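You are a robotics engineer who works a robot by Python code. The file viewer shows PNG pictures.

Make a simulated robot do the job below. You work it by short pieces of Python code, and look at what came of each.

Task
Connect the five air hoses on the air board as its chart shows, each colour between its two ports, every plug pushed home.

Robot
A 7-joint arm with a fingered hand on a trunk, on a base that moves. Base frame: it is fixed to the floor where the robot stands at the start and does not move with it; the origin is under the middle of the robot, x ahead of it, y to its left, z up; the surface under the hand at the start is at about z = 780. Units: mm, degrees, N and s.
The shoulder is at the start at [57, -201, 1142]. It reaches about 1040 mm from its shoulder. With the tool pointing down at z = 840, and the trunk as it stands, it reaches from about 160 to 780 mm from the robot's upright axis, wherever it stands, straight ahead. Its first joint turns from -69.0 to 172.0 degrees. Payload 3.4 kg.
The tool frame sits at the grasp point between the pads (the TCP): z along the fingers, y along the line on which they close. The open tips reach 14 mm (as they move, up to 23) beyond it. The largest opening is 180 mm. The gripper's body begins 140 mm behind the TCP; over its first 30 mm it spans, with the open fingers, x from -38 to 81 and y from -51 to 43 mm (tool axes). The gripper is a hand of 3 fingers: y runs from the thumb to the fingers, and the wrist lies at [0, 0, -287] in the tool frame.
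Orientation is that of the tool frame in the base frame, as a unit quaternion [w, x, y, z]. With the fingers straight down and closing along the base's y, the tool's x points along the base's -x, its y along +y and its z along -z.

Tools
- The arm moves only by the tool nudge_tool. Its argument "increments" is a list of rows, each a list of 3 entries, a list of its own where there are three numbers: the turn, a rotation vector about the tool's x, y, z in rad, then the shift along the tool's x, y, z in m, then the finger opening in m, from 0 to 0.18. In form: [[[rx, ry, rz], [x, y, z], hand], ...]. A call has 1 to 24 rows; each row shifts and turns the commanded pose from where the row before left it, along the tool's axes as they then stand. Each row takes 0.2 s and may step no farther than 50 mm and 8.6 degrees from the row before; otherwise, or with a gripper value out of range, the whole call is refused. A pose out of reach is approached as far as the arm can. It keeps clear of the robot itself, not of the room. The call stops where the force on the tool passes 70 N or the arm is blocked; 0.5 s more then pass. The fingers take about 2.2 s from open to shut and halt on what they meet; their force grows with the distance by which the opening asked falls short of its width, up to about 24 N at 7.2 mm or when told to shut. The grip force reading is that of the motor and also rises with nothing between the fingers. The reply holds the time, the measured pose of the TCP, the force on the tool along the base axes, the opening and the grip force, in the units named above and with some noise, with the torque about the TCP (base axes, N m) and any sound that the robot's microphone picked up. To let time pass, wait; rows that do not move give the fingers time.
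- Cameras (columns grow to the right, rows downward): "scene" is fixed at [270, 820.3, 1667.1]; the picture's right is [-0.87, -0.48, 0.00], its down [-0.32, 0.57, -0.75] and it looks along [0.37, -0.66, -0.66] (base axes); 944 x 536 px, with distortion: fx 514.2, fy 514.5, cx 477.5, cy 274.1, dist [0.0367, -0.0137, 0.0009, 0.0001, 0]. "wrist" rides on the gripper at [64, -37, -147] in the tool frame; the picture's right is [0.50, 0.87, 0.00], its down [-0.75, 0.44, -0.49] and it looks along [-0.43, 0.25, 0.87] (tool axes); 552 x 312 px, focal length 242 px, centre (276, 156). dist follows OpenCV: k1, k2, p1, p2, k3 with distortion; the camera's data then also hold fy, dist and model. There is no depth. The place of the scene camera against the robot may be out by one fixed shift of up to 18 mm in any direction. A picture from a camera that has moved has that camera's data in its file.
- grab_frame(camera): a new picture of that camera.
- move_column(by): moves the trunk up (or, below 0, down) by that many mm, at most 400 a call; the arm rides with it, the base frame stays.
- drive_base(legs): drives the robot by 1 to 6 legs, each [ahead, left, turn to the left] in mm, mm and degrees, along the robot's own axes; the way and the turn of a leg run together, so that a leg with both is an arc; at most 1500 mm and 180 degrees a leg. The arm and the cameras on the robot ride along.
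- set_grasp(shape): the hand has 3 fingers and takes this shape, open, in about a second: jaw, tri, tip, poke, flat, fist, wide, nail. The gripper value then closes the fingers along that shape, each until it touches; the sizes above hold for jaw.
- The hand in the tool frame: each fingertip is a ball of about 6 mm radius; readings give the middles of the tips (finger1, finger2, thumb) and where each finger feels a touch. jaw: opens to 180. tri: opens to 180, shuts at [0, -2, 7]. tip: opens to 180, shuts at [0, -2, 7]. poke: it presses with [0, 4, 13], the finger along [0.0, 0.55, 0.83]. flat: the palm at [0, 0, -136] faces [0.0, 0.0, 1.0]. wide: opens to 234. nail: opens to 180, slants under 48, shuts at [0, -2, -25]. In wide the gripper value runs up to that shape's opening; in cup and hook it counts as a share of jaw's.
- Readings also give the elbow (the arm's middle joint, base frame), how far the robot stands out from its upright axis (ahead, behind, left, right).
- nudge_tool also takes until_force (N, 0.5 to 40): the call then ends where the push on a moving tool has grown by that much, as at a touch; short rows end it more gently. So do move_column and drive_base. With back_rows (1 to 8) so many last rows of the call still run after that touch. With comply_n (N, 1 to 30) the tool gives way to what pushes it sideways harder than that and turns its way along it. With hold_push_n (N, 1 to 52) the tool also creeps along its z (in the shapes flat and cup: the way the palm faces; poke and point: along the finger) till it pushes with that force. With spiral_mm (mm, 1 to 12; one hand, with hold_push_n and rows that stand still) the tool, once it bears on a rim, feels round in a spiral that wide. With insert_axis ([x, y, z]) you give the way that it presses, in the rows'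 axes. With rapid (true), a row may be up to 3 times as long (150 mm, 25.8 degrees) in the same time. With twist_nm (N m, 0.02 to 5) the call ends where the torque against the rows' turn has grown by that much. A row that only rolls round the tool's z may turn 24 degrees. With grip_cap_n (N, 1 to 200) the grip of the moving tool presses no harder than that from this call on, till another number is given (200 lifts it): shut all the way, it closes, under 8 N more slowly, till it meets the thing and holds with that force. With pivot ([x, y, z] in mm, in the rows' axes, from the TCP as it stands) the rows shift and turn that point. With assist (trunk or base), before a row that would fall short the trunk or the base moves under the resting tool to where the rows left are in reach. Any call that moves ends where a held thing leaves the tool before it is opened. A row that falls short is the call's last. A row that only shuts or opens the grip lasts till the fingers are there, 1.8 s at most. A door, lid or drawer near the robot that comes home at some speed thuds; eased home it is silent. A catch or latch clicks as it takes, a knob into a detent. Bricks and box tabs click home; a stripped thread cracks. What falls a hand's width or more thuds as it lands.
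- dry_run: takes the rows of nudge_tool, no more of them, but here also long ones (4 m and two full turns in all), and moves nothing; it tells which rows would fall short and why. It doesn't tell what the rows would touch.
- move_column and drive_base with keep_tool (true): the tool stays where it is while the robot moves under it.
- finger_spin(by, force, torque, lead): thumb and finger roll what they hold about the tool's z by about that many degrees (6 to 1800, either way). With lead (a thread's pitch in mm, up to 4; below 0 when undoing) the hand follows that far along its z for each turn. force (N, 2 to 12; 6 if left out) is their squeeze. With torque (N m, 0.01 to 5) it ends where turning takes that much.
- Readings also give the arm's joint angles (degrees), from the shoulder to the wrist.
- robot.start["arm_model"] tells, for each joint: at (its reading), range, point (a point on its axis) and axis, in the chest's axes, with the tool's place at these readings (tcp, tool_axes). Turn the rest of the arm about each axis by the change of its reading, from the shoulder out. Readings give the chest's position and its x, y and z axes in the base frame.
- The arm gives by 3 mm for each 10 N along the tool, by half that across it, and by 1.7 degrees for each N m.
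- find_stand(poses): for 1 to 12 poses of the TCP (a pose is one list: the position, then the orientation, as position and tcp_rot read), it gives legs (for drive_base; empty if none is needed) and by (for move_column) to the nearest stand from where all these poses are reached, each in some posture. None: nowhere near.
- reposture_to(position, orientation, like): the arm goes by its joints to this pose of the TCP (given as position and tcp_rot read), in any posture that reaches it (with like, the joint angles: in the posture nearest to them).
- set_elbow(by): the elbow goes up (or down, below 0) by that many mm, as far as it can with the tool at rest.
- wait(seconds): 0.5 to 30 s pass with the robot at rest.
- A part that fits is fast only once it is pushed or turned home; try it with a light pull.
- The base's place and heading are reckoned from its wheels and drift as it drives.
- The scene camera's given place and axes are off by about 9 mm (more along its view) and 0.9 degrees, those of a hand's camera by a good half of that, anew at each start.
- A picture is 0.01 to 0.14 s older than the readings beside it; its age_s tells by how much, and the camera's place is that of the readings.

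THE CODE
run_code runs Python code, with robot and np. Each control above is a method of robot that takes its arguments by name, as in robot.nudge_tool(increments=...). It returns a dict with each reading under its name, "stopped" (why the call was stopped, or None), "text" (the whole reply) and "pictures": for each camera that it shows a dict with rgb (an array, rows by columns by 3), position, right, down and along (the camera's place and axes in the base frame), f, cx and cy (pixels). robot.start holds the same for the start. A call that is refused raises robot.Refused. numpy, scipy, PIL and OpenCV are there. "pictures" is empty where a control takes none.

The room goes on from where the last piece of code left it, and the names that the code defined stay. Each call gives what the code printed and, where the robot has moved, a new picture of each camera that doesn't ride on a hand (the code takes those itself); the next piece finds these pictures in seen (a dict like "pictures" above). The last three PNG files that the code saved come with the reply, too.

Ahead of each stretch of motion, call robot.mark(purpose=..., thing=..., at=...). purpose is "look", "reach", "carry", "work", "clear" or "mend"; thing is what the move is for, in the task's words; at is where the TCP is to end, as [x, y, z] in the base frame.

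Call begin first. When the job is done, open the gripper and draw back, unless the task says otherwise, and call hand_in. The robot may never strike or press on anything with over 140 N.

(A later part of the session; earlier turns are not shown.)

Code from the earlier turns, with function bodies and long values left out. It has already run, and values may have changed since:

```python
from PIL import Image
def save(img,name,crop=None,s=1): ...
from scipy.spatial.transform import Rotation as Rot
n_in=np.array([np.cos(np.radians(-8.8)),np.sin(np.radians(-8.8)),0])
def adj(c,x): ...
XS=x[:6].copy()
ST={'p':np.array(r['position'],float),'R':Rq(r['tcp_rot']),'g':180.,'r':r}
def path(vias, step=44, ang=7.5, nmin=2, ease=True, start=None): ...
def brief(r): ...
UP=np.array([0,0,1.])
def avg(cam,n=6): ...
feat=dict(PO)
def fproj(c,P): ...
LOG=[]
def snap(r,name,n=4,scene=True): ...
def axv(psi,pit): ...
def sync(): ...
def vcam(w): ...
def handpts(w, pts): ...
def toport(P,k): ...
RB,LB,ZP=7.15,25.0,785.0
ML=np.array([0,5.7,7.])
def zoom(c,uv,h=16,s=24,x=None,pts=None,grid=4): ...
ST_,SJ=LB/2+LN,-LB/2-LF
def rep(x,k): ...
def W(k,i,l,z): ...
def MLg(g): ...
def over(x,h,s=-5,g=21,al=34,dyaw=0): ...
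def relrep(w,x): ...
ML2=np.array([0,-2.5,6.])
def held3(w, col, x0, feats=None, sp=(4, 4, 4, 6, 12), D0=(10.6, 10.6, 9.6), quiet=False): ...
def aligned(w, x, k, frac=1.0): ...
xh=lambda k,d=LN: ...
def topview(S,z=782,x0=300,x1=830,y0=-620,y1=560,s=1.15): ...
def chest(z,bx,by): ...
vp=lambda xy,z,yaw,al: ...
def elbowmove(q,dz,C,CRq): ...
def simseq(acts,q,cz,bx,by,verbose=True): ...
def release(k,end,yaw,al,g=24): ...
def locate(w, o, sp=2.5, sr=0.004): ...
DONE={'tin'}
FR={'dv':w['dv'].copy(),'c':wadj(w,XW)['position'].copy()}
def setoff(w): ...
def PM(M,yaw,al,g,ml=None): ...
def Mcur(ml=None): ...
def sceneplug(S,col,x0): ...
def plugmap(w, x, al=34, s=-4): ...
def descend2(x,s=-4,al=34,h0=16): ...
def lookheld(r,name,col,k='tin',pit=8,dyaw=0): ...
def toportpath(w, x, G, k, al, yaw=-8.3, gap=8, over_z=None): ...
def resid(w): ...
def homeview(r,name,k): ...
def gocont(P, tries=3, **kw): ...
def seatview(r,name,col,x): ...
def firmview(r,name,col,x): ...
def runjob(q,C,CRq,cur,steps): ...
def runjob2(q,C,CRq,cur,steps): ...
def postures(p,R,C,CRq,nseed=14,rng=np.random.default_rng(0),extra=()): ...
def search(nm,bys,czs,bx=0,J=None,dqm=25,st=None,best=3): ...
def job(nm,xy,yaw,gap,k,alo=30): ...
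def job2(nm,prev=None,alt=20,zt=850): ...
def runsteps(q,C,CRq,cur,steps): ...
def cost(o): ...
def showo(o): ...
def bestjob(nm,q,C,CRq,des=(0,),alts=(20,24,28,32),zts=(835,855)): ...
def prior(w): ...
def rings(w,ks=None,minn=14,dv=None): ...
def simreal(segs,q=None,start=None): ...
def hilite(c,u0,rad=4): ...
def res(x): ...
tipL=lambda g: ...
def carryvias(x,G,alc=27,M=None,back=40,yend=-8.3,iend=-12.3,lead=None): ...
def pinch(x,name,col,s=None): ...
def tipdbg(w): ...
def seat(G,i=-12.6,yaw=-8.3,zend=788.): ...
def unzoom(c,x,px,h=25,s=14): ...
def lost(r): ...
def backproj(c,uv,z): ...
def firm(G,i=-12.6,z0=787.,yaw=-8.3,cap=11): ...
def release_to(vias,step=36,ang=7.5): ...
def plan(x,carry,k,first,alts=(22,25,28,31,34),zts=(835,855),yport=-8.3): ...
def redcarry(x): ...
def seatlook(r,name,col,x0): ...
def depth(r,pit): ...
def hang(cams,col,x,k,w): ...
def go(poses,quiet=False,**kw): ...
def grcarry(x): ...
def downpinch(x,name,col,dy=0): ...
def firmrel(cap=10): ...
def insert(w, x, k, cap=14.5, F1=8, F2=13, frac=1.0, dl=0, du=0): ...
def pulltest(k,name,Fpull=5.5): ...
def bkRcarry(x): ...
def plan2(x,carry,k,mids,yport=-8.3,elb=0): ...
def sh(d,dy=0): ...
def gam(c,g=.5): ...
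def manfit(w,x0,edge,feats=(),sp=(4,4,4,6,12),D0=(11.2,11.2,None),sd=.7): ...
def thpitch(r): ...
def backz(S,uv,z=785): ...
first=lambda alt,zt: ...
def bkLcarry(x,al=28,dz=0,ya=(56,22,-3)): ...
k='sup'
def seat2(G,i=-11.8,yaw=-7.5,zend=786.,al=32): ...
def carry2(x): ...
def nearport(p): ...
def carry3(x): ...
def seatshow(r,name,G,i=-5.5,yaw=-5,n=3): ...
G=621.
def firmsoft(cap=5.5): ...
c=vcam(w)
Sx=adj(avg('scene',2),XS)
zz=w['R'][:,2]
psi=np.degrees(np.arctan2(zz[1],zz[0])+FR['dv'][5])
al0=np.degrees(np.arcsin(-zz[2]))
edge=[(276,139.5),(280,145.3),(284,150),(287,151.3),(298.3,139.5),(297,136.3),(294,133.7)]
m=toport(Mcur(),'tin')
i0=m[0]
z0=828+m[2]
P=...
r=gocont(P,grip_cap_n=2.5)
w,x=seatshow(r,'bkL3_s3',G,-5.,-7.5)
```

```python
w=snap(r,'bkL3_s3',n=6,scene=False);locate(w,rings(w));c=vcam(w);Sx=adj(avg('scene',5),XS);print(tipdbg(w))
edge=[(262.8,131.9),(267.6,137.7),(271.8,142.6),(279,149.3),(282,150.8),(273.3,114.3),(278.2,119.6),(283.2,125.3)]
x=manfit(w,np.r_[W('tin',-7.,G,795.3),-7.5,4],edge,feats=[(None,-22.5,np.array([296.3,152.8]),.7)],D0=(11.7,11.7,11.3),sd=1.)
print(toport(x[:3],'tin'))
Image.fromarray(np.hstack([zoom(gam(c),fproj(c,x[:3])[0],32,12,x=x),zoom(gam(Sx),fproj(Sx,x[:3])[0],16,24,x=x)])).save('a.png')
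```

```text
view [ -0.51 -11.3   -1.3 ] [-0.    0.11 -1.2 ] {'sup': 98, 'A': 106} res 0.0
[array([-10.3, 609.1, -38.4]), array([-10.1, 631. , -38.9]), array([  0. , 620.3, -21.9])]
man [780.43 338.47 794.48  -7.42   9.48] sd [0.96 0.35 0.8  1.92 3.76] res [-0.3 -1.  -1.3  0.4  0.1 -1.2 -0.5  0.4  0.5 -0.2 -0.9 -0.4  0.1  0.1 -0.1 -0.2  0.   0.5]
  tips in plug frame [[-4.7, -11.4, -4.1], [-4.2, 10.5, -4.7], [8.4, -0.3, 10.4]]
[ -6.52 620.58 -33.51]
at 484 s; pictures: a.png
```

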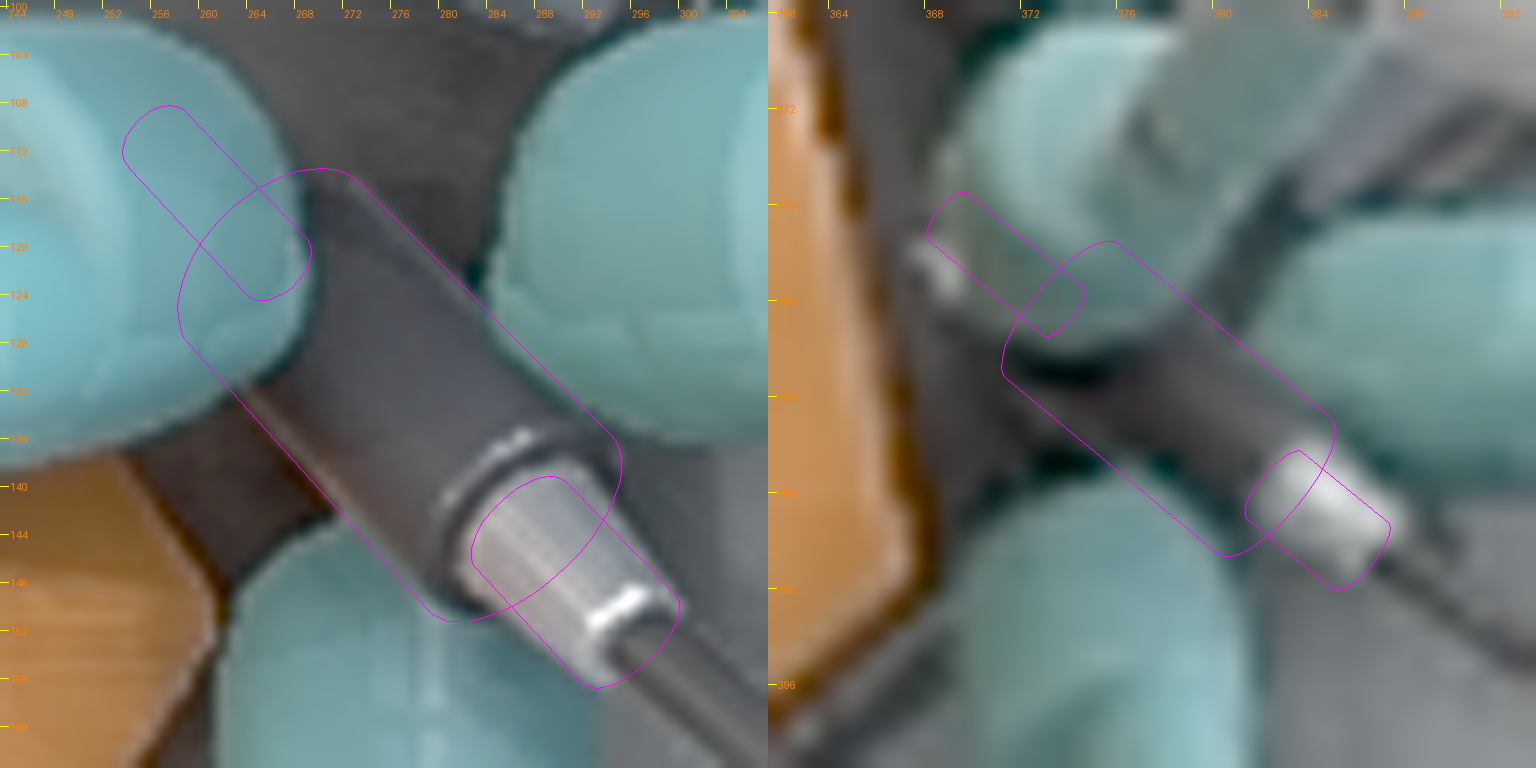

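```python
def firmcage(g=7,cap=10,b=1.2):
    p0,R0=ST['p'].copy(),ST['R'].copy();M=p0+R0@ML
    def ps(up,back,da,g):
        R=Rot.from_rotvec(R0[:,0]*np.radians(da)).as_matrix()@R0;return (M+UP*up-n_in*back-R@ML,R,g)
    sg=1 if (ps(0,0,1,0)[1][2,2]>R0[2,2]) else -1
    return gocont([ps(0,b,0,11),ps(0,b+.1,0,g),ps(.3,b+.2,0,g),ps(1,b+.2,0,g),ps(2.3,b+.3,sg*.5,g),ps(4.5,b+.3,sg*2,g),ps(8,b+.6,sg*4.5,g)],grip_cap_n=cap)
robot.mark(purpose='work',thing='seat the plug in the fingers on the plate edge',at=list(map(float,ST['p']+UP*6)))
r=firmcage(7,10,1.3)
def firmshow(r,name):
    w=snap(r,name,n=3,scene=False);locate(w,rings(w));setoff(w);c=vcam(w);Sx=adj(avg('scene',2),XS);print(tipdbg(w))
    zz=w['R'][:,2];psi=np.degrees(np.arctan2(zz[1],zz[0])+FR['dv'][5]);al0=np.degrees(np.arcsin(-zz[2]));print(psi,al0)
    x=np.r_[handpts(w,ML2)[0]+axv(psi,-2)*2.5-UP*2.6,psi,0,RB,LB]
    Image.fromarray(np.hstack([zoom(gam(c),fproj(c,x[:3])[0],32,12,x=x),zoom(gam(Sx),fproj(Sx,x[:3])[0],16,24,x=x)])).save('a.png');return w,x,c,Sx,psi,al0
w,x,c,Sx,psi,al0=firmshow(r,'bkL3_f2')
```

```text
t 486.7 stop None p [769.2, 351.3, 808.7] F [0.0, 0.5, -0.8] T [-0.01, -0.02, -0.01] w 13.8 gf 9.9 q [24.2, 19.4, -43.8, 82.6, -26.3, -49.5, -112.1] el [201.8, 204.2, 933.7]
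    {'fingertips': [[9.5, 4.8, 6.0], [-10.0, 5.9, 7.5], [0.2, -9.8, 5.9]], 'touch': [[6.7, 3.9, 6.9], [-6.6, 3.6, 5.8], [-0.7, -7.5, 6.6]], "joints allow a turn about the tool's z of": [350.0, -130.0]}
    miss [-2.  -1.8  2. ]
  view [ -1.72 -10.05  -1.07] [ 0.1   0.11 -1.2 ] {'sup': 95, 'A': 100} res 0.0
[array([-12.8, 610.6, -29.3]), array([-12.2, 630.1, -30.9]), array([ -6.3, 619.9, -16.3])]
-7.75264275966335 27.4345467584303
at 487 s; pictures: scene, a.png
```

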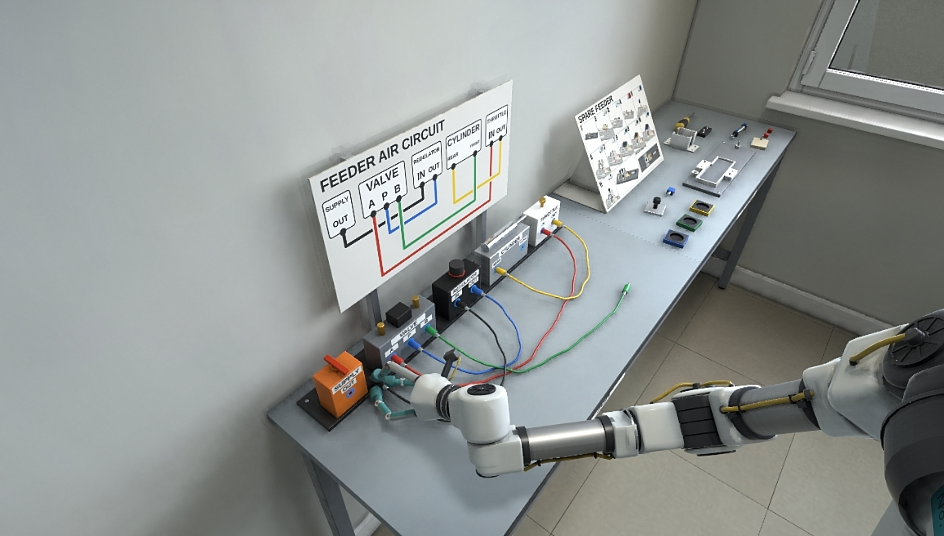

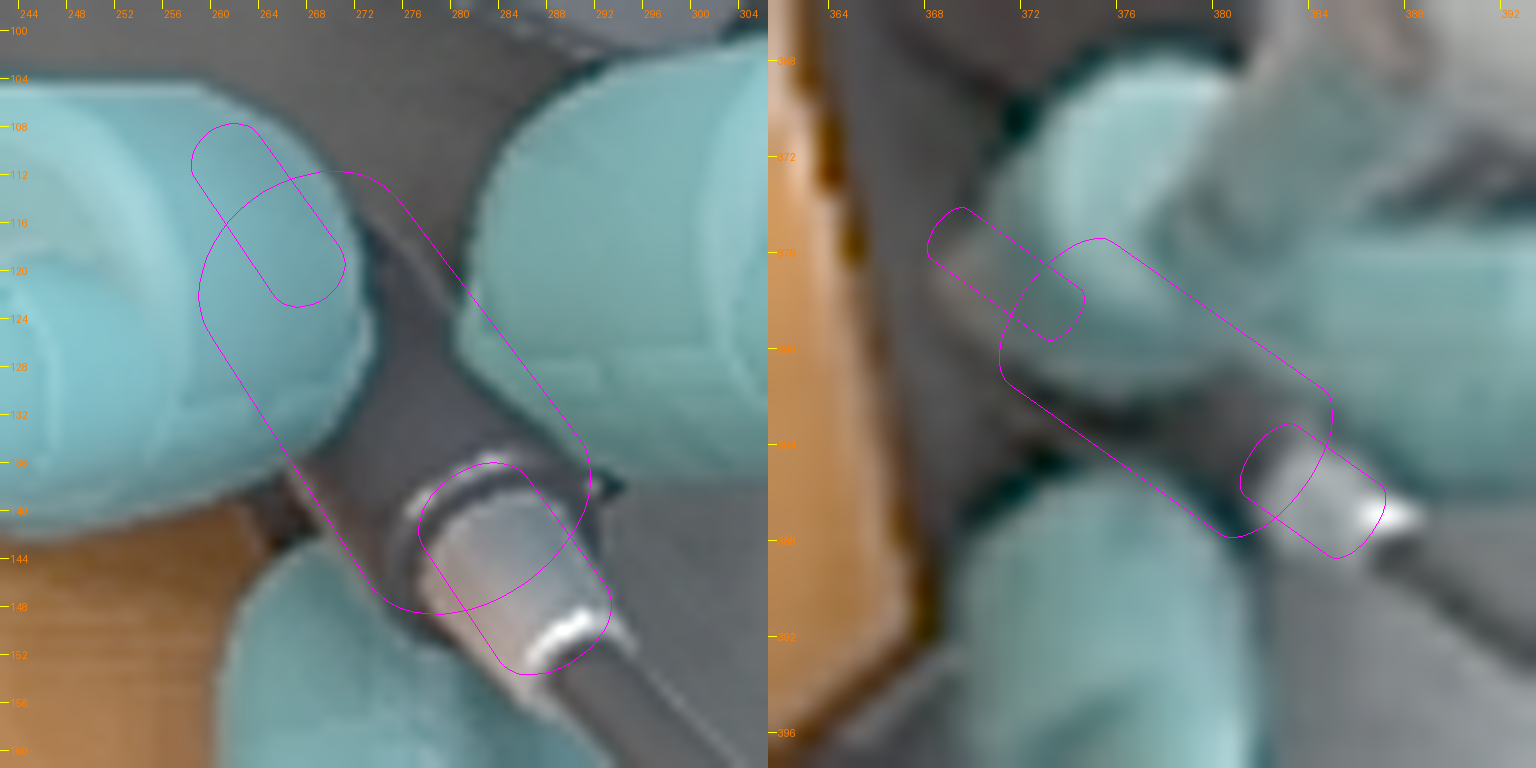

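```python
edge=[(266.4,137.8),(270,143.5),(275,149.8),(279,151.8),(272.5,113.8),(276.5,117),(279.8,122),(292.7,141)]
x=manfit(w,np.r_[x[:3]-n_in*3,x[3:5]],edge,feats=[(None,-22.5,np.array([290.8,153.]),.7),(Sx,-22.5,np.array([387.1,388.2]),1.),(Sx,24,np.array([369.7,377.4]),1.)],D0=(10.6,10.6,9.8))
yaw=psi+(-8.3-x[3])*.8-.5;al=float(np.clip(al0+x[4],22,29));print(yaw,al,toport(x[:3],'tin'))
assert abs(x[3]-psi)<6 and abs(x[4])<8
P=path(toportpath(w,x,G,k,al,yaw,gap=6),step=18,ang=4.5)
robot.mark(purpose='carry',thing='left plug of the black hose to the supply OUT port',at=list(map(float,P[-1][0])))
P=[(p,R,7) for p,R,g in P]
r=gocont(P)
w=snap(r,'bkL3_t',n=4,scene=False);w['S']=Sx=adj(avg('scene',3),XS);locate(w,rings(w));setoff(w);c=vcam(w);print(tipdbg(w))
x=np.r_[W(k,-32.3,0,828),-8.3,0,RB,LB]
Image.fromarray(np.hstack([zoom(gam(c),fproj(c,x[:3])[0],32,12,x=x,pts=feat[k]),zoom(gam(Sx,.7),fproj(Sx,x[:3])[0],16,24,x=x,pts=feat[k])])).save('a.png')
```

```text
man [777.41 339.25 802.47  -8.28   1.73] sd [0.76 0.28 0.55 1.54 2.66] res [-1.4 -1.6 -0.2 -0.5 -2.5 -0.7  0.2 -0.4  0.5 -0.  -0.9 -0.7  0.7 -0.5  0.2  0.8 -1.   0.1  0.2 -0.  -0.1  0.1]
  tips in plug frame [[-3.3, -10.3, -3.7], [-2.8, 9.2, -5.3], [3.6, -1.0, 9.1]]
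-8.268793987848323 29.0 [ -9.62 620.91 -25.52]
t 488.6 stop None p [755.6, 416.8, 833.3] F [0.7, -0.7, -0.9] T [0.0, -0.01, -0.03] w 11.9 gf 9.9 q [25.9, 14.4, -47.0, 85.8, -26.3, -58.6, -114.1] el [210.3, 237.3, 927.3]
    {'fingertips': [[9.0, 5.9, 6.6], [-10.0, 6.8, 7.5], [-0.1, -9.3, 6.2]], 'touch': [[5.1, 4.4, 5.9], [-7.0, 4.8, 5.4], [-0.2, -7.0, 7.5]], "joints allow a turn about the tool's z of": [330.0, -130.0]}
    miss [-0.9 -0.9  0.9]
  view [  0.56 -10.12  -0.32] [ 0.06  0.09 -1.2 ] {'sup': 46} res 0.0
[array([-35.6, 672.9,  -5.7]), array([-35.4, 691.9,  -7. ]), array([-28.6, 682.1,   7.7])]
at 489 s; pictures: scene, a.png
```

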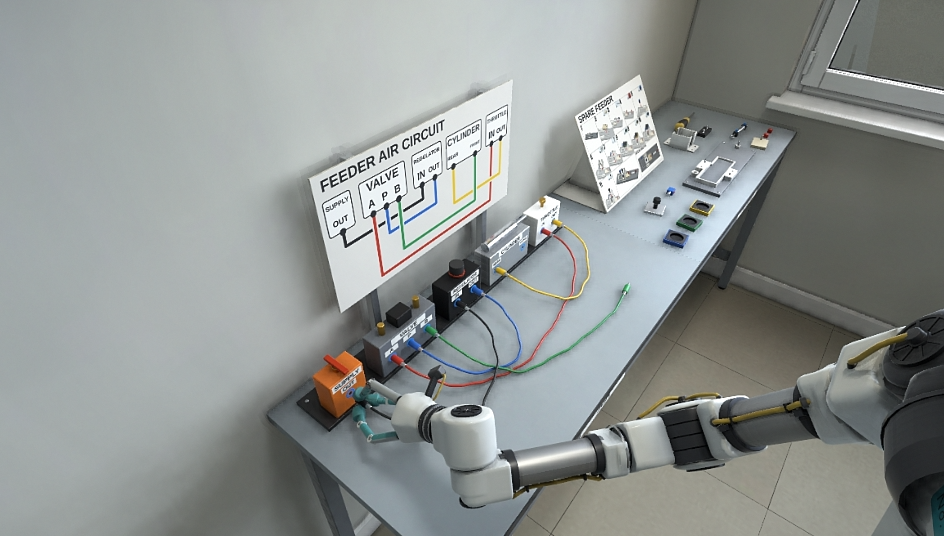

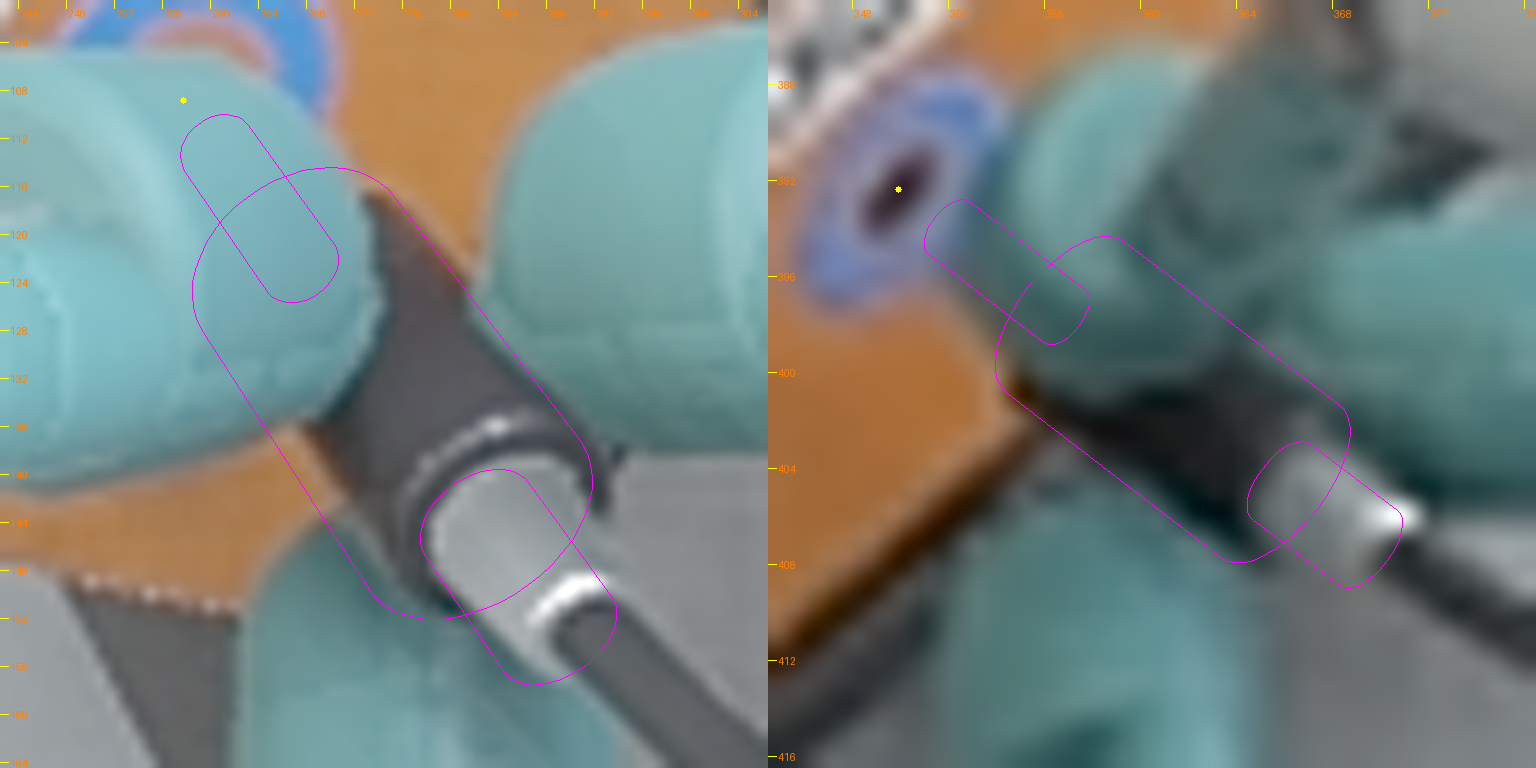

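```python
edge=[(273,116),(276,117.2),(280.8,123),(267.2,136.4),(270.7,142),(275.5,148.6),(279.5,151.4),(293,140),(293.2,143)]
x=manfit(w,np.r_[W(k,-32.3,0,827),-8.3,0],edge,feats=[(None,-22.5,np.array([290.8,152.8]),.6),(Sx,-22.5,np.array([369.6,406.9]),.8)],D0=(10.6,10.6,9.8))
rep(x,k)
x3,ed=held3(w,'bk',x[:5],feats=[(c,-22.5,np.array([290.8,152.8]),.5),(Sx,-22.5,np.array([369.6,406.9]),.8)]);rep(x3,k)
Image.fromarray(np.hstack([zoom(gam(c),fproj(c,x[:3])[0],32,12,x=x,pts=feat[k]),zoom(gam(Sx,.7),fproj(Sx,x[:3])[0],16,24,x=x,pts=feat[k])])).save('a.png')
```

```text
man [764.05 403.87 826.12  -6.32  -2.1 ] sd [0.65 0.22 0.47 0.88 1.68] res [-0.1  0.2  0.4  0.3 -0.1  0.5  0.2  0.6 -0.7  0.1 -0.2 -0.   0.2 -0.3  0.4  0.6  0.  -0.  -0.2  0.3 -0.2]
  tips in plug frame [[-3.6, -9.9, -4.0], [-2.7, 9.1, -5.2], [3.2, -1.0, 9.7]]
  tip (in,left,up) [-5.96  0.84 -2.88] yaw 2.0 pitch -2.1
bk fit [763.97 404.   825.82  -5.13  -2.8 ] sd [0.84 0.24 0.5  0.87 1.72] n [21] rms 0.47
  tips in plug frame [[-3.7, -10.0, -3.8], [-2.4, 9.0, -4.9], [3.1, -1.2, 10.1]]
  tip (in,left,up) [-6.09  1.51 -3.5 ] yaw 3.2 pitch -2.8
at 489 s; pictures: a.png
```

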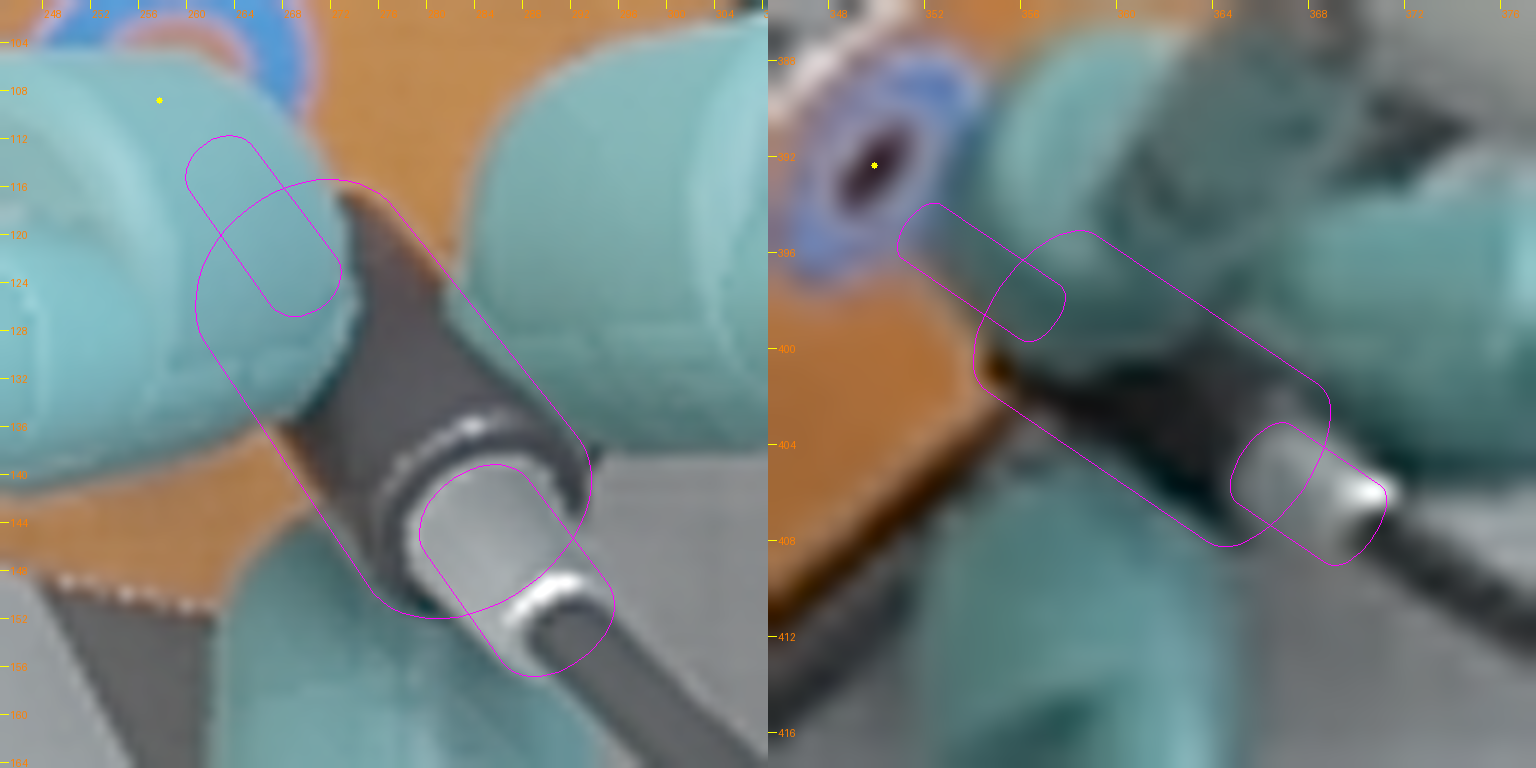

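```python
x=(x*.6+x3*.4);rep(x,k)
f,t0=aligned(w,x,k,.8)
tip=x[:3]+axv(x[3],x[4])*ST_;o0=handpts(w,[[0,0,0],[1,0,0],[0,1,0],[0,0,1]]);tl=(o0[1:]-o0[0])@(tip-o0[0])
robot.mark(purpose='work',thing='push the plug home in port sup',at=list(map(float,f(14)[0])))
r=go([f(-5.3,t0[1]/3,t0[2]/3,.7,7),f(-4.2,0,0,1,7)]+[f(d,0,u,1,7) for d,u in((-2.6,0),(-.8,-.1),(1.2,-.2),(3.4,-.3),(5.8,-.5),(8,-.7),(10,-1))],until_force=7)
w=snap(r,'bkL3_i',n=3,scene=False);w['S']=Sx=adj(avg('scene',2),XS);locate(w,rings(w));c=vcam(w)
print('carried tip',toport(handpts(w,tl)[0],k),'fingers',[toport(p,k).round(1) for p in handpts(w,r['fingertips'])])
xx=np.r_[handpts(w,tl)[0]-axv(-8.3,0)*ST_,-8.3,0,RB,LB]
Image.fromarray(np.hstack([zoom(gam(c),fproj(c,xx[:3])[0],32,12,x=xx,pts=feat[k]),zoom(gam(Sx,.7),fproj(Sx,xx[:3])[0],16,24,x=xx,pts=feat[k])])).save('a.png')
```

```text
tip (in,left,up) [-6.01  1.11 -3.13] yaw 2.5 pitch -2.4
t 491.0 stop None p [769.1, 415.2, 834.7] F [-3.2, 0.2, 2.3] T [-0.01, -0.04, -0.03] w 12.9 gf 9.9 q [27.3, 12.4, -46.9, 81.4, -29.8, -57.8, -110.7] el [222.3, 251.6, 932.4]
    {'fingertips': [[7.4, 7.3, 6.6], [-10.0, 7.8, 6.6], [-0.1, -9.3, 6.2]], 'touch': [[5.0, 6.2, 5.4], [-7.2, 6.1, 5.9], [1.3, -6.2, 6.5]], "joints allow a turn about the tool's z of": [320.0, -130.0]}
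    miss [-3.  -0.2  1.3]
  view [  1.28 -10.05   0.7 ] [ 0.06  0.06 -1.19] {'sup': 27} res 0.1
carried tip [ 8.59  0.62 -0.81] fingers [array([-21.9,  -7.7,  -5.6]), array([-21.6,   9.7,  -6.1]), array([-14.5,  -0.5,   9.3])]
at 491 s; pictures: scene, a.png
```

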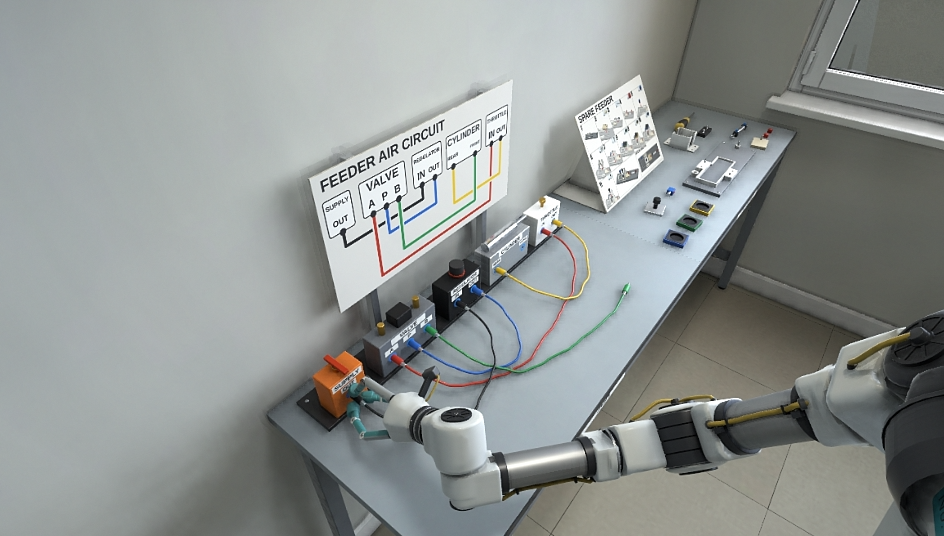

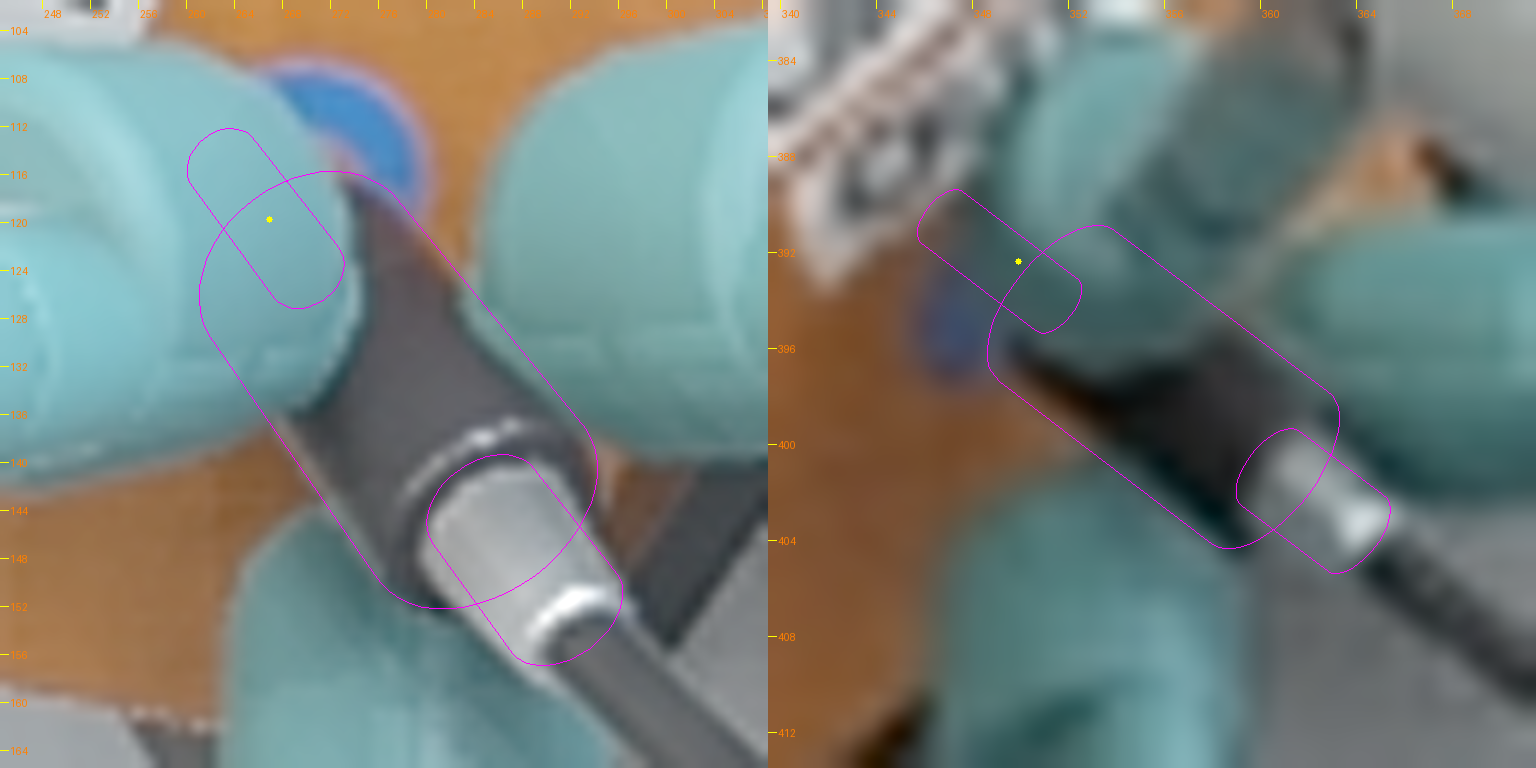

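```python
r=go([f(d,0,-1.,1,4) for d in (12,14.5,17,19,21,23,24.5,26)],until_force=15,grip_cap_n=14.5)
w=homeview(r,'bkL3_h',k);print([toport(p,k).round(1) for p in handpts(w,r['fingertips'])])
```

```text
t 493.3 stop None p [778.8, 414.8, 836.8] F [-17.9, -0.3, 4.2] T [-0.02, 0.0, -0.02] w 13.2 gf 14.5 q [28.7, 12.0, -46.9, 79.2, -28.9, -56.8, -110.8] el [228.9, 255.6, 937.5]
    {'fingertips': [[8.4, 8.1, 6.7], [-9.0, 9.8, 6.8], [0.1, -6.2, 4.7]], 'touch': [[6.3, 6.8, 6.3], [-5.8, 8.0, 6.2], [-0.6, -4.5, 6.9]], "joints allow a turn about the tool's z of": [320.0, -130.0], 'heard': 'snap'}
    miss [-9.1  1.7  3.4]
  view [  0.47 -10.59  -0.68] [ 0.05  0.1  -1.2 ] {'sup': 17} res 0.0
  fingers at [-8.42  0.09  5.02]
[array([-12.9,  -8.2,  -4.7]), array([-13. ,   9.2,  -6.3]), array([-7.9, -0. ,  8.9])]
at 493 s; pictures: scene, a.png
```

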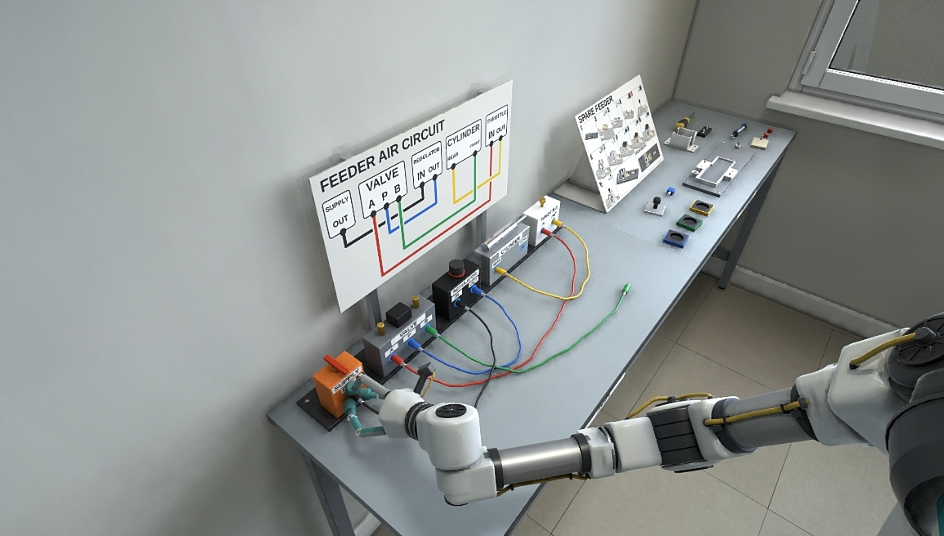

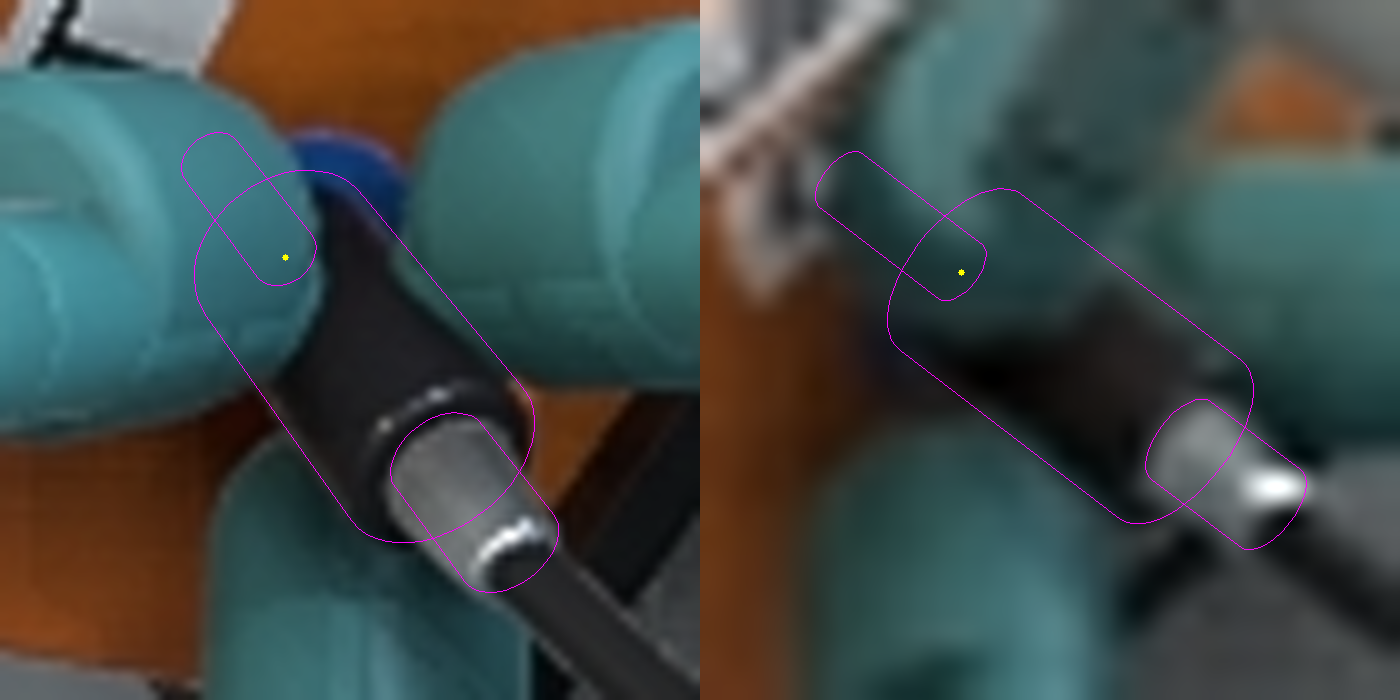

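```python
def pulltest(k,name,Fpull=5.5):
    p0,R0=ST['p'].copy(),ST['R'].copy();r0=ST['r'];Fp=max(0,-np.array(r0['contact_force'])@n_in);g=ST['g']
    d1=(Fp*(.25 if r0['stopped'] else .58)+(Fpull+.7)*.62)
    robot.mark(purpose='work',thing='light pull on the plug in port '+k,at=list(map(float,p0-n_in*d1)))
    ds=list(np.arange(2.8,d1-4,2.8))+[d1-e for e in (3.2,1.9,.8,0)]
    r=go([(p0-n_in*d,R0,g) for d in ds],until_force=float(Fp+Fpull+2))
    print('  pull',round(np.array(r['contact_force'])@n_in,1));return r,homeview(r,name,k)
r,w=pulltest(k,'bkL3_pull',5.5)
Sx=adj(avg('scene',8),XS)
xG=sceneplug(Sx,'gr',[435.5,-213,-88])
Image.fromarray(topview(Sx)).save('b.png')
```

```text
t 495.1 stop None p [775.1, 413.0, 834.7] F [7.8, -0.4, 0.6] T [-0.02, -0.06, -0.02] w 11.6 gf 13.8 q [27.8, 12.4, -46.9, 80.6, -29.7, -57.3, -110.5] el [224.0, 253.1, 936.4]
    {'fingertips': [[8.8, 6.4, 7.1], [-10.0, 7.1, 7.0], [0.0, -9.5, 5.7]], 'touch': [[6.7, 5.1, 5.5], [-7.3, 5.0, 6.3], [0.1, -5.9, 7.3]], "joints allow a turn about the tool's z of": [320.0, -130.0]}
    miss [ 1.1 -2.1  1.3]
  pull 7.8
  view [ -0.2  -10.25  -1.5 ] [ 0.05  0.12 -1.19] {'sup': 17} res 0.0
  fingers at [-11.29  -0.4    2.71]
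gr fit [ 434.81 -206.06  785.    -86.96   -0.  ] sd [0.98 2.34 0.1  3.79 0.5 ] n [23] rms 0.34
at 495 s; pictures: scene, a.png, c.png, b.png
```

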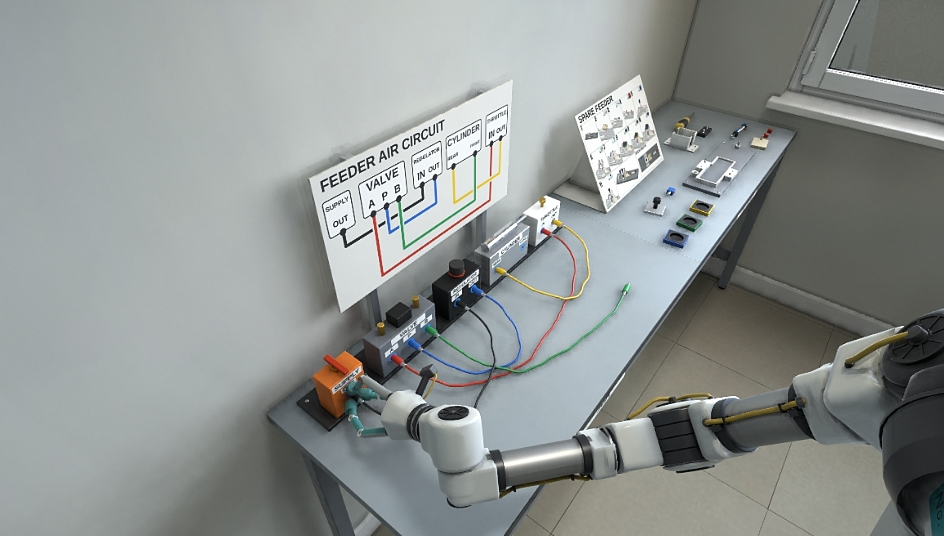

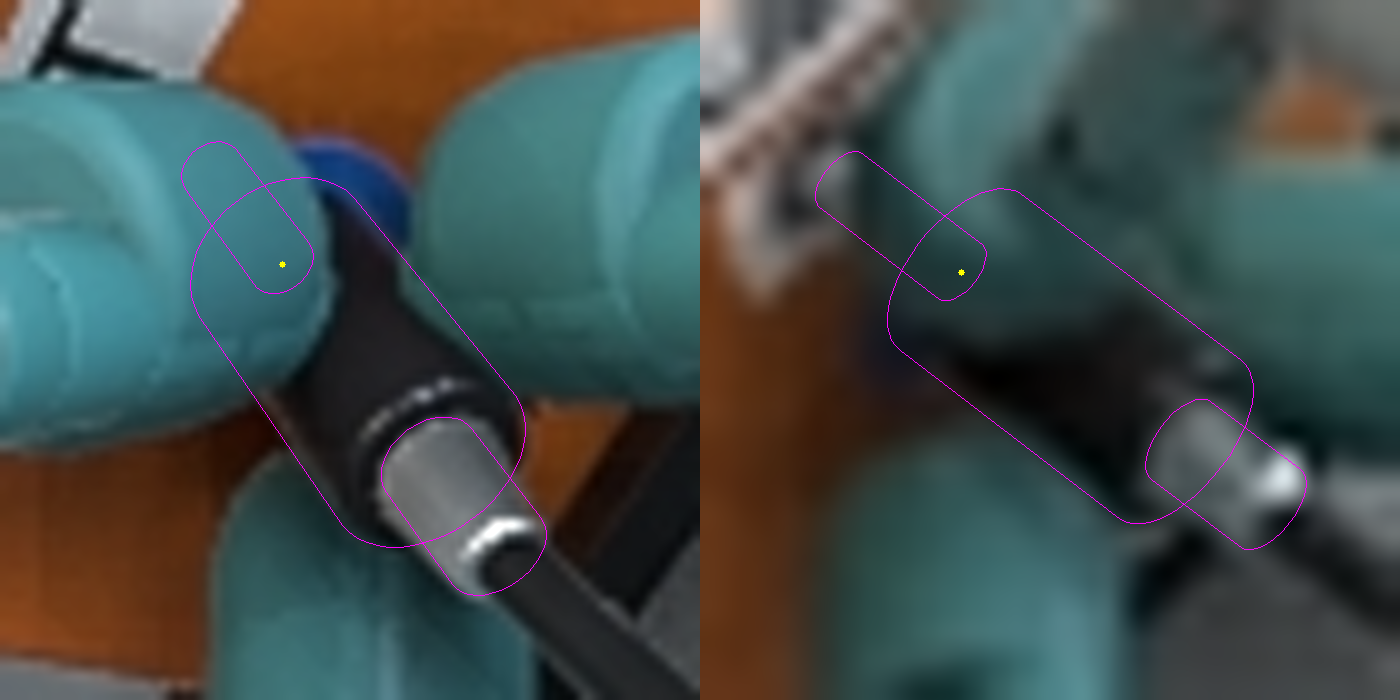

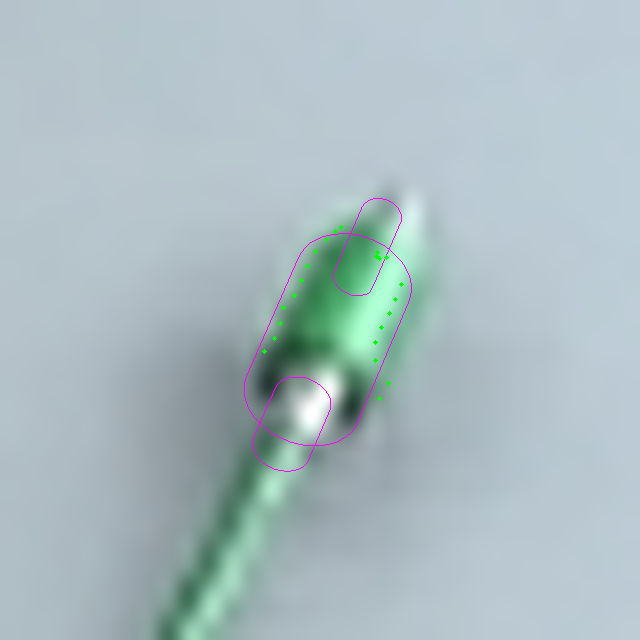

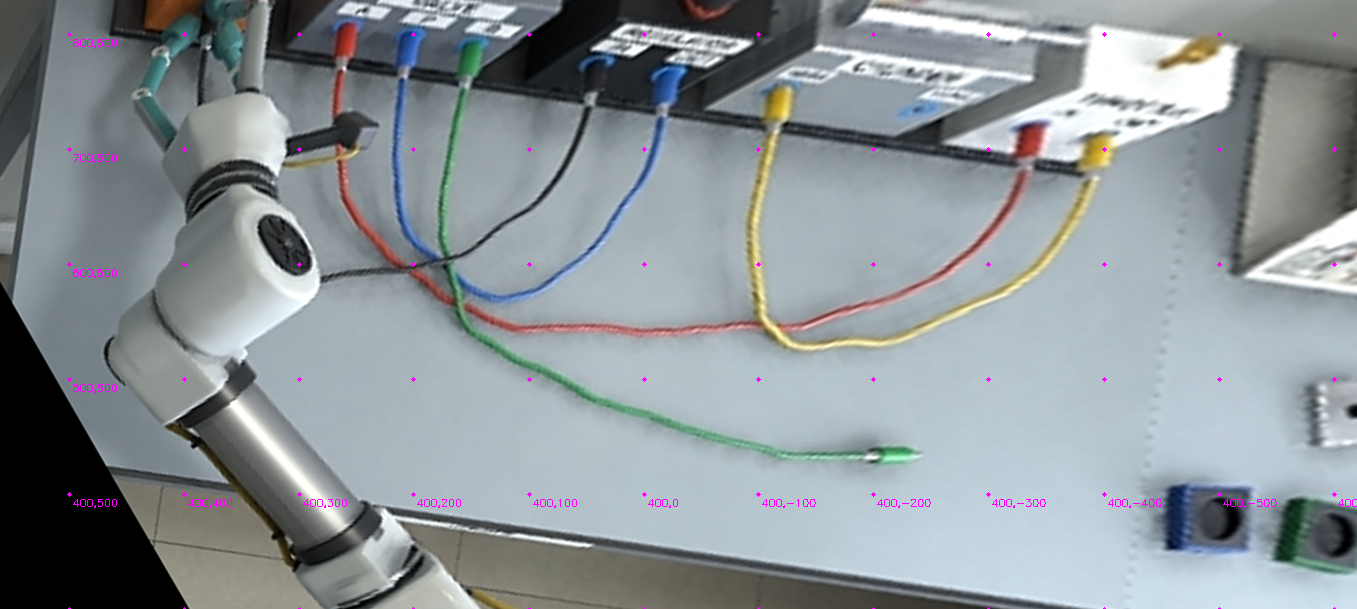

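```python
DONE.add('sup');setoff(w)
xG=np.array([434.,-215,785.2,-88,0,RB,LB]);G=48.;k='front';s=-6.8
def grRcarry(x,yw=-11,al=27): return [PM(np.r_[(x[:3]+axv(x[3],0)*s)[:2],797],x[3],31.5,11),PM([462,-232,808],-72,al,11),PM([525,-240,814],-42,al,11),PM([600,-228,814],-19,al+1,11),PM(W('tin',-38,G,805),yw,29.5,11),PM(W('tin',-15,G,802),yw,31,11)]
def sh(P,d): return [(p+np.array(d),R,g) for p,R,g in P]
res=[]
for dy in (0,80,130,180,230,280):
  for alm in (20,26,32):
    for zm in (850,880):
        d=[0,dy,0]
        Pa=release_to([PM([690,385,zm+15],-15,alm,26)]) if dy else []
        mids=[PM([560,120,zm+10],-42,alm,22),PM([452,-130,zm-8],-76,(alm+34)/2,21),over(xG,20,s)] if dy==0 else [PM([560,(385-dy-215)/2+15,zm+5],-48,alm,22),PM([446,-165,zm-20],-80,(alm+34)/2,21),over(xG,20,s)]
        Pb=path(sh(mids,d),start=Pa[-1],step=38) if dy else release_to([PM([690,360,zm+15],-15,alm,26)]+mids)
        P2=path(sh([over(xG,-1,s)],d),start=Pb[-1]);P3=path(sh(grRcarry(xG),d),start=P2[-1],step=24,ang=5.5)
        P4=path(sh([PM(W(k,-40,0,826),-8.3,26,0),PM(W(k,-12,0,826),-8.3,26,0),PM(W(k,-30,0,856),-8.3,26,0)],d),start=P3[-1],step=30)
        o=simreal([('go',Pa+Pb),('pick',P2),('carry',P3),('port',P4)]);res.append((cost(o),dy,alm,zm,o))
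res.sort(key=lambda a:a[0])
for dy in (0,80,130,180,230,280):
    a=[q for q in res if q[1]==dy][0];print(round(a[0]),a[1:4]);showo(a[4])
```

```text
20 (0, 26, 850)
   go        1   35    0   90  -20  -88  -91 |   70   86  951 sv 0.37 e 0 z 911..951 dq 7
   pick      1   34    0   87  -21  -86  -89 |   70   91  948 sv 0.47 e 0 z 948..950 dq 1
   carry    27   61  -49   47   -7   10  -95 |  149  -17 1093 sv 0.18 e 0 z 948..1093 dq 10
   port     10   65  -29   67   -8    2  -99 |   94  -35 1100 sv 0.19 e 0 z 1075..1100 dq 12
16 (80, 26, 850)
   go        1   28   -2   96  -28  -95  -91 |   71  129  925 sv 0.37 e 0 z 905..935 dq 6
   pick      1   27   -3   94  -28  -93  -89 |   68  132  923 sv 0.50 e 0 z 923..924 dq 1
   carry    17   63  -40   68   -1   -6 -103 |  116  -25 1089 sv 0.18 e 0 z 924..1089 dq 9
   port      4   64  -25   81   -9  -10 -100 |   77  -32 1089 sv 0.20 e 0 z 1063..1090 dq 9
14 (130, 32, 850)
   go        2   24   -6   99  -32  -99  -91 |   73  153  914 sv 0.37 e 0 z 904..935 dq 7
   pick      1   24   -6   96  -32  -97  -89 |   70  155  912 sv 0.52 e 0 z 913..913 dq 1
   carry    13   61  -36   76   -2  -14 -104 |  106  -21 1077 sv 0.21 e 0 z 913..1077 dq 7
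   port      3   63  -25   88  -10  -17 -100 |   75  -27 1079 sv 0.23 e 0 z 1054..1080 dq 7
14 (180, 32, 850)
   go        2   20   -9  101  -36 -103  -91 |   77  181  903 sv 0.37 e 0 z 899..935 dq 7
   pick      2   19  -10   98  -36 -101  -88 |   73  182  902 sv 0.53 e 0 z 902..903 dq 1
   carry    11   59  -33   83   -3  -21 -105 |  101  -12 1061 sv 0.25 e 0 z 902..1061 dq 7
   port      3   60  -26   94  -11  -25 -102 |   77  -18 1064 sv 0.26 e 0 z 1041..1065 dq 5
15 (230, 32, 850)
   go        3   15  -12  101  -41 -106  -90 |   83  211  894 sv 0.37 e 0 z 892..935 dq 7
   pick      3   15  -13   99  -40 -104  -88 |   78  211  894 sv 0.54 e 0 z 894..894 dq 1
   carry    10   56  -33   89   -6  -28 -106 |  101    0 1043 sv 0.28 e 0 z 894..1044 dq 6
   port      5   57  -28   99  -12  -32 -103 |   83   -5 1046 sv 0.28 e 0 z 1026..1046 dq 5
16 (280, 32, 850)
   go        4   11  -16  101  -46 -109  -90 |   88  244  888 sv 0.37 e 0 z 887..935 dq 7
   pick      4   11  -16   98  -45 -107  -87 |   83  242  888 sv 0.55 e 0 z 888..888 dq 2
   carry    10   52  -34   93   -8  -34 -107 |  105   13 1026 sv 0.30 e 0 z 888..1026 dq 6
   port      7   53  -32  102  -14  -38 -105 |   92   10 1026 sv 0.30 e 0 z 1010..1027 dq 5
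at 495 s; pictures: none, as the robot has not moved
```

```python
Pa=release_to([PM([690,385,866],-15,30,26)])
robot.mark(purpose='clear',thing='left plug of the black hose',at=list(map(float,Pa[-1][0])))
r=go(Pa)
if not r['stopped']:
    robot.mark(purpose='reach',thing='right plug of the green hose',at=list(map(float,Pa[-1][0]+[0,-185,0])))
    r=robot.drive_base(legs=[[-4,-185,0]]);ST['r']=r;sync();brief(r);print(r['robot x, y, heading'])
    w=snap(r,'grR_drive',n=5,scene=False)
    for _ in range(2): FR['fresh']=True;locate(w,rings(w),sp=5,sr=.008)
    setoff(w);print(ST['off'],FR['dv']);save(w['rgb'],'a.png',None,2)
```

```text
t 497.1 stop None p [680.7, 395.8, 876.6] F [0.7, 0.0, -0.2] T [-0.01, -0.01, 0.01] w 25.4 gf 0.0 q [19.9, 15.1, -45.4, 102.4, -29.1, -75.0, -116.4] el [175.3, 233.0, 915.5]
    {'fingertips': [[16.3, 9.3, 6.8], [-17.1, 9.8, 7.0], [0.1, -19.1, 6.9]], "joints allow a turn about the tool's z of": [100.0, -130.0]}
    miss [-2.2 -1.6 -0. ]
t 498.8 stop None p [680.3, 220.4, 876.8] F [0.6, -0.7, 0.1] T [0.02, -0.01, -0.03] w 25.4 gf 0.1 q [20.1, 14.5, -45.9, 102.0, -29.5, -75.4, -116.5] el [178.5, 56.4, 914.2]
    {'fingertips': [[16.3, 9.3, 6.8], [-17.1, 9.8, 7.0], [0.1, -19.1, 6.9]]}
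[4.6, 333.4, 1.1]
  no ports in view
  no ports in view
[ 2.48 10.58  2.23] [ -1.21 -10.5   -1.     0.     0.    -0.02]
at 499 s; pictures: scene, a.png
```

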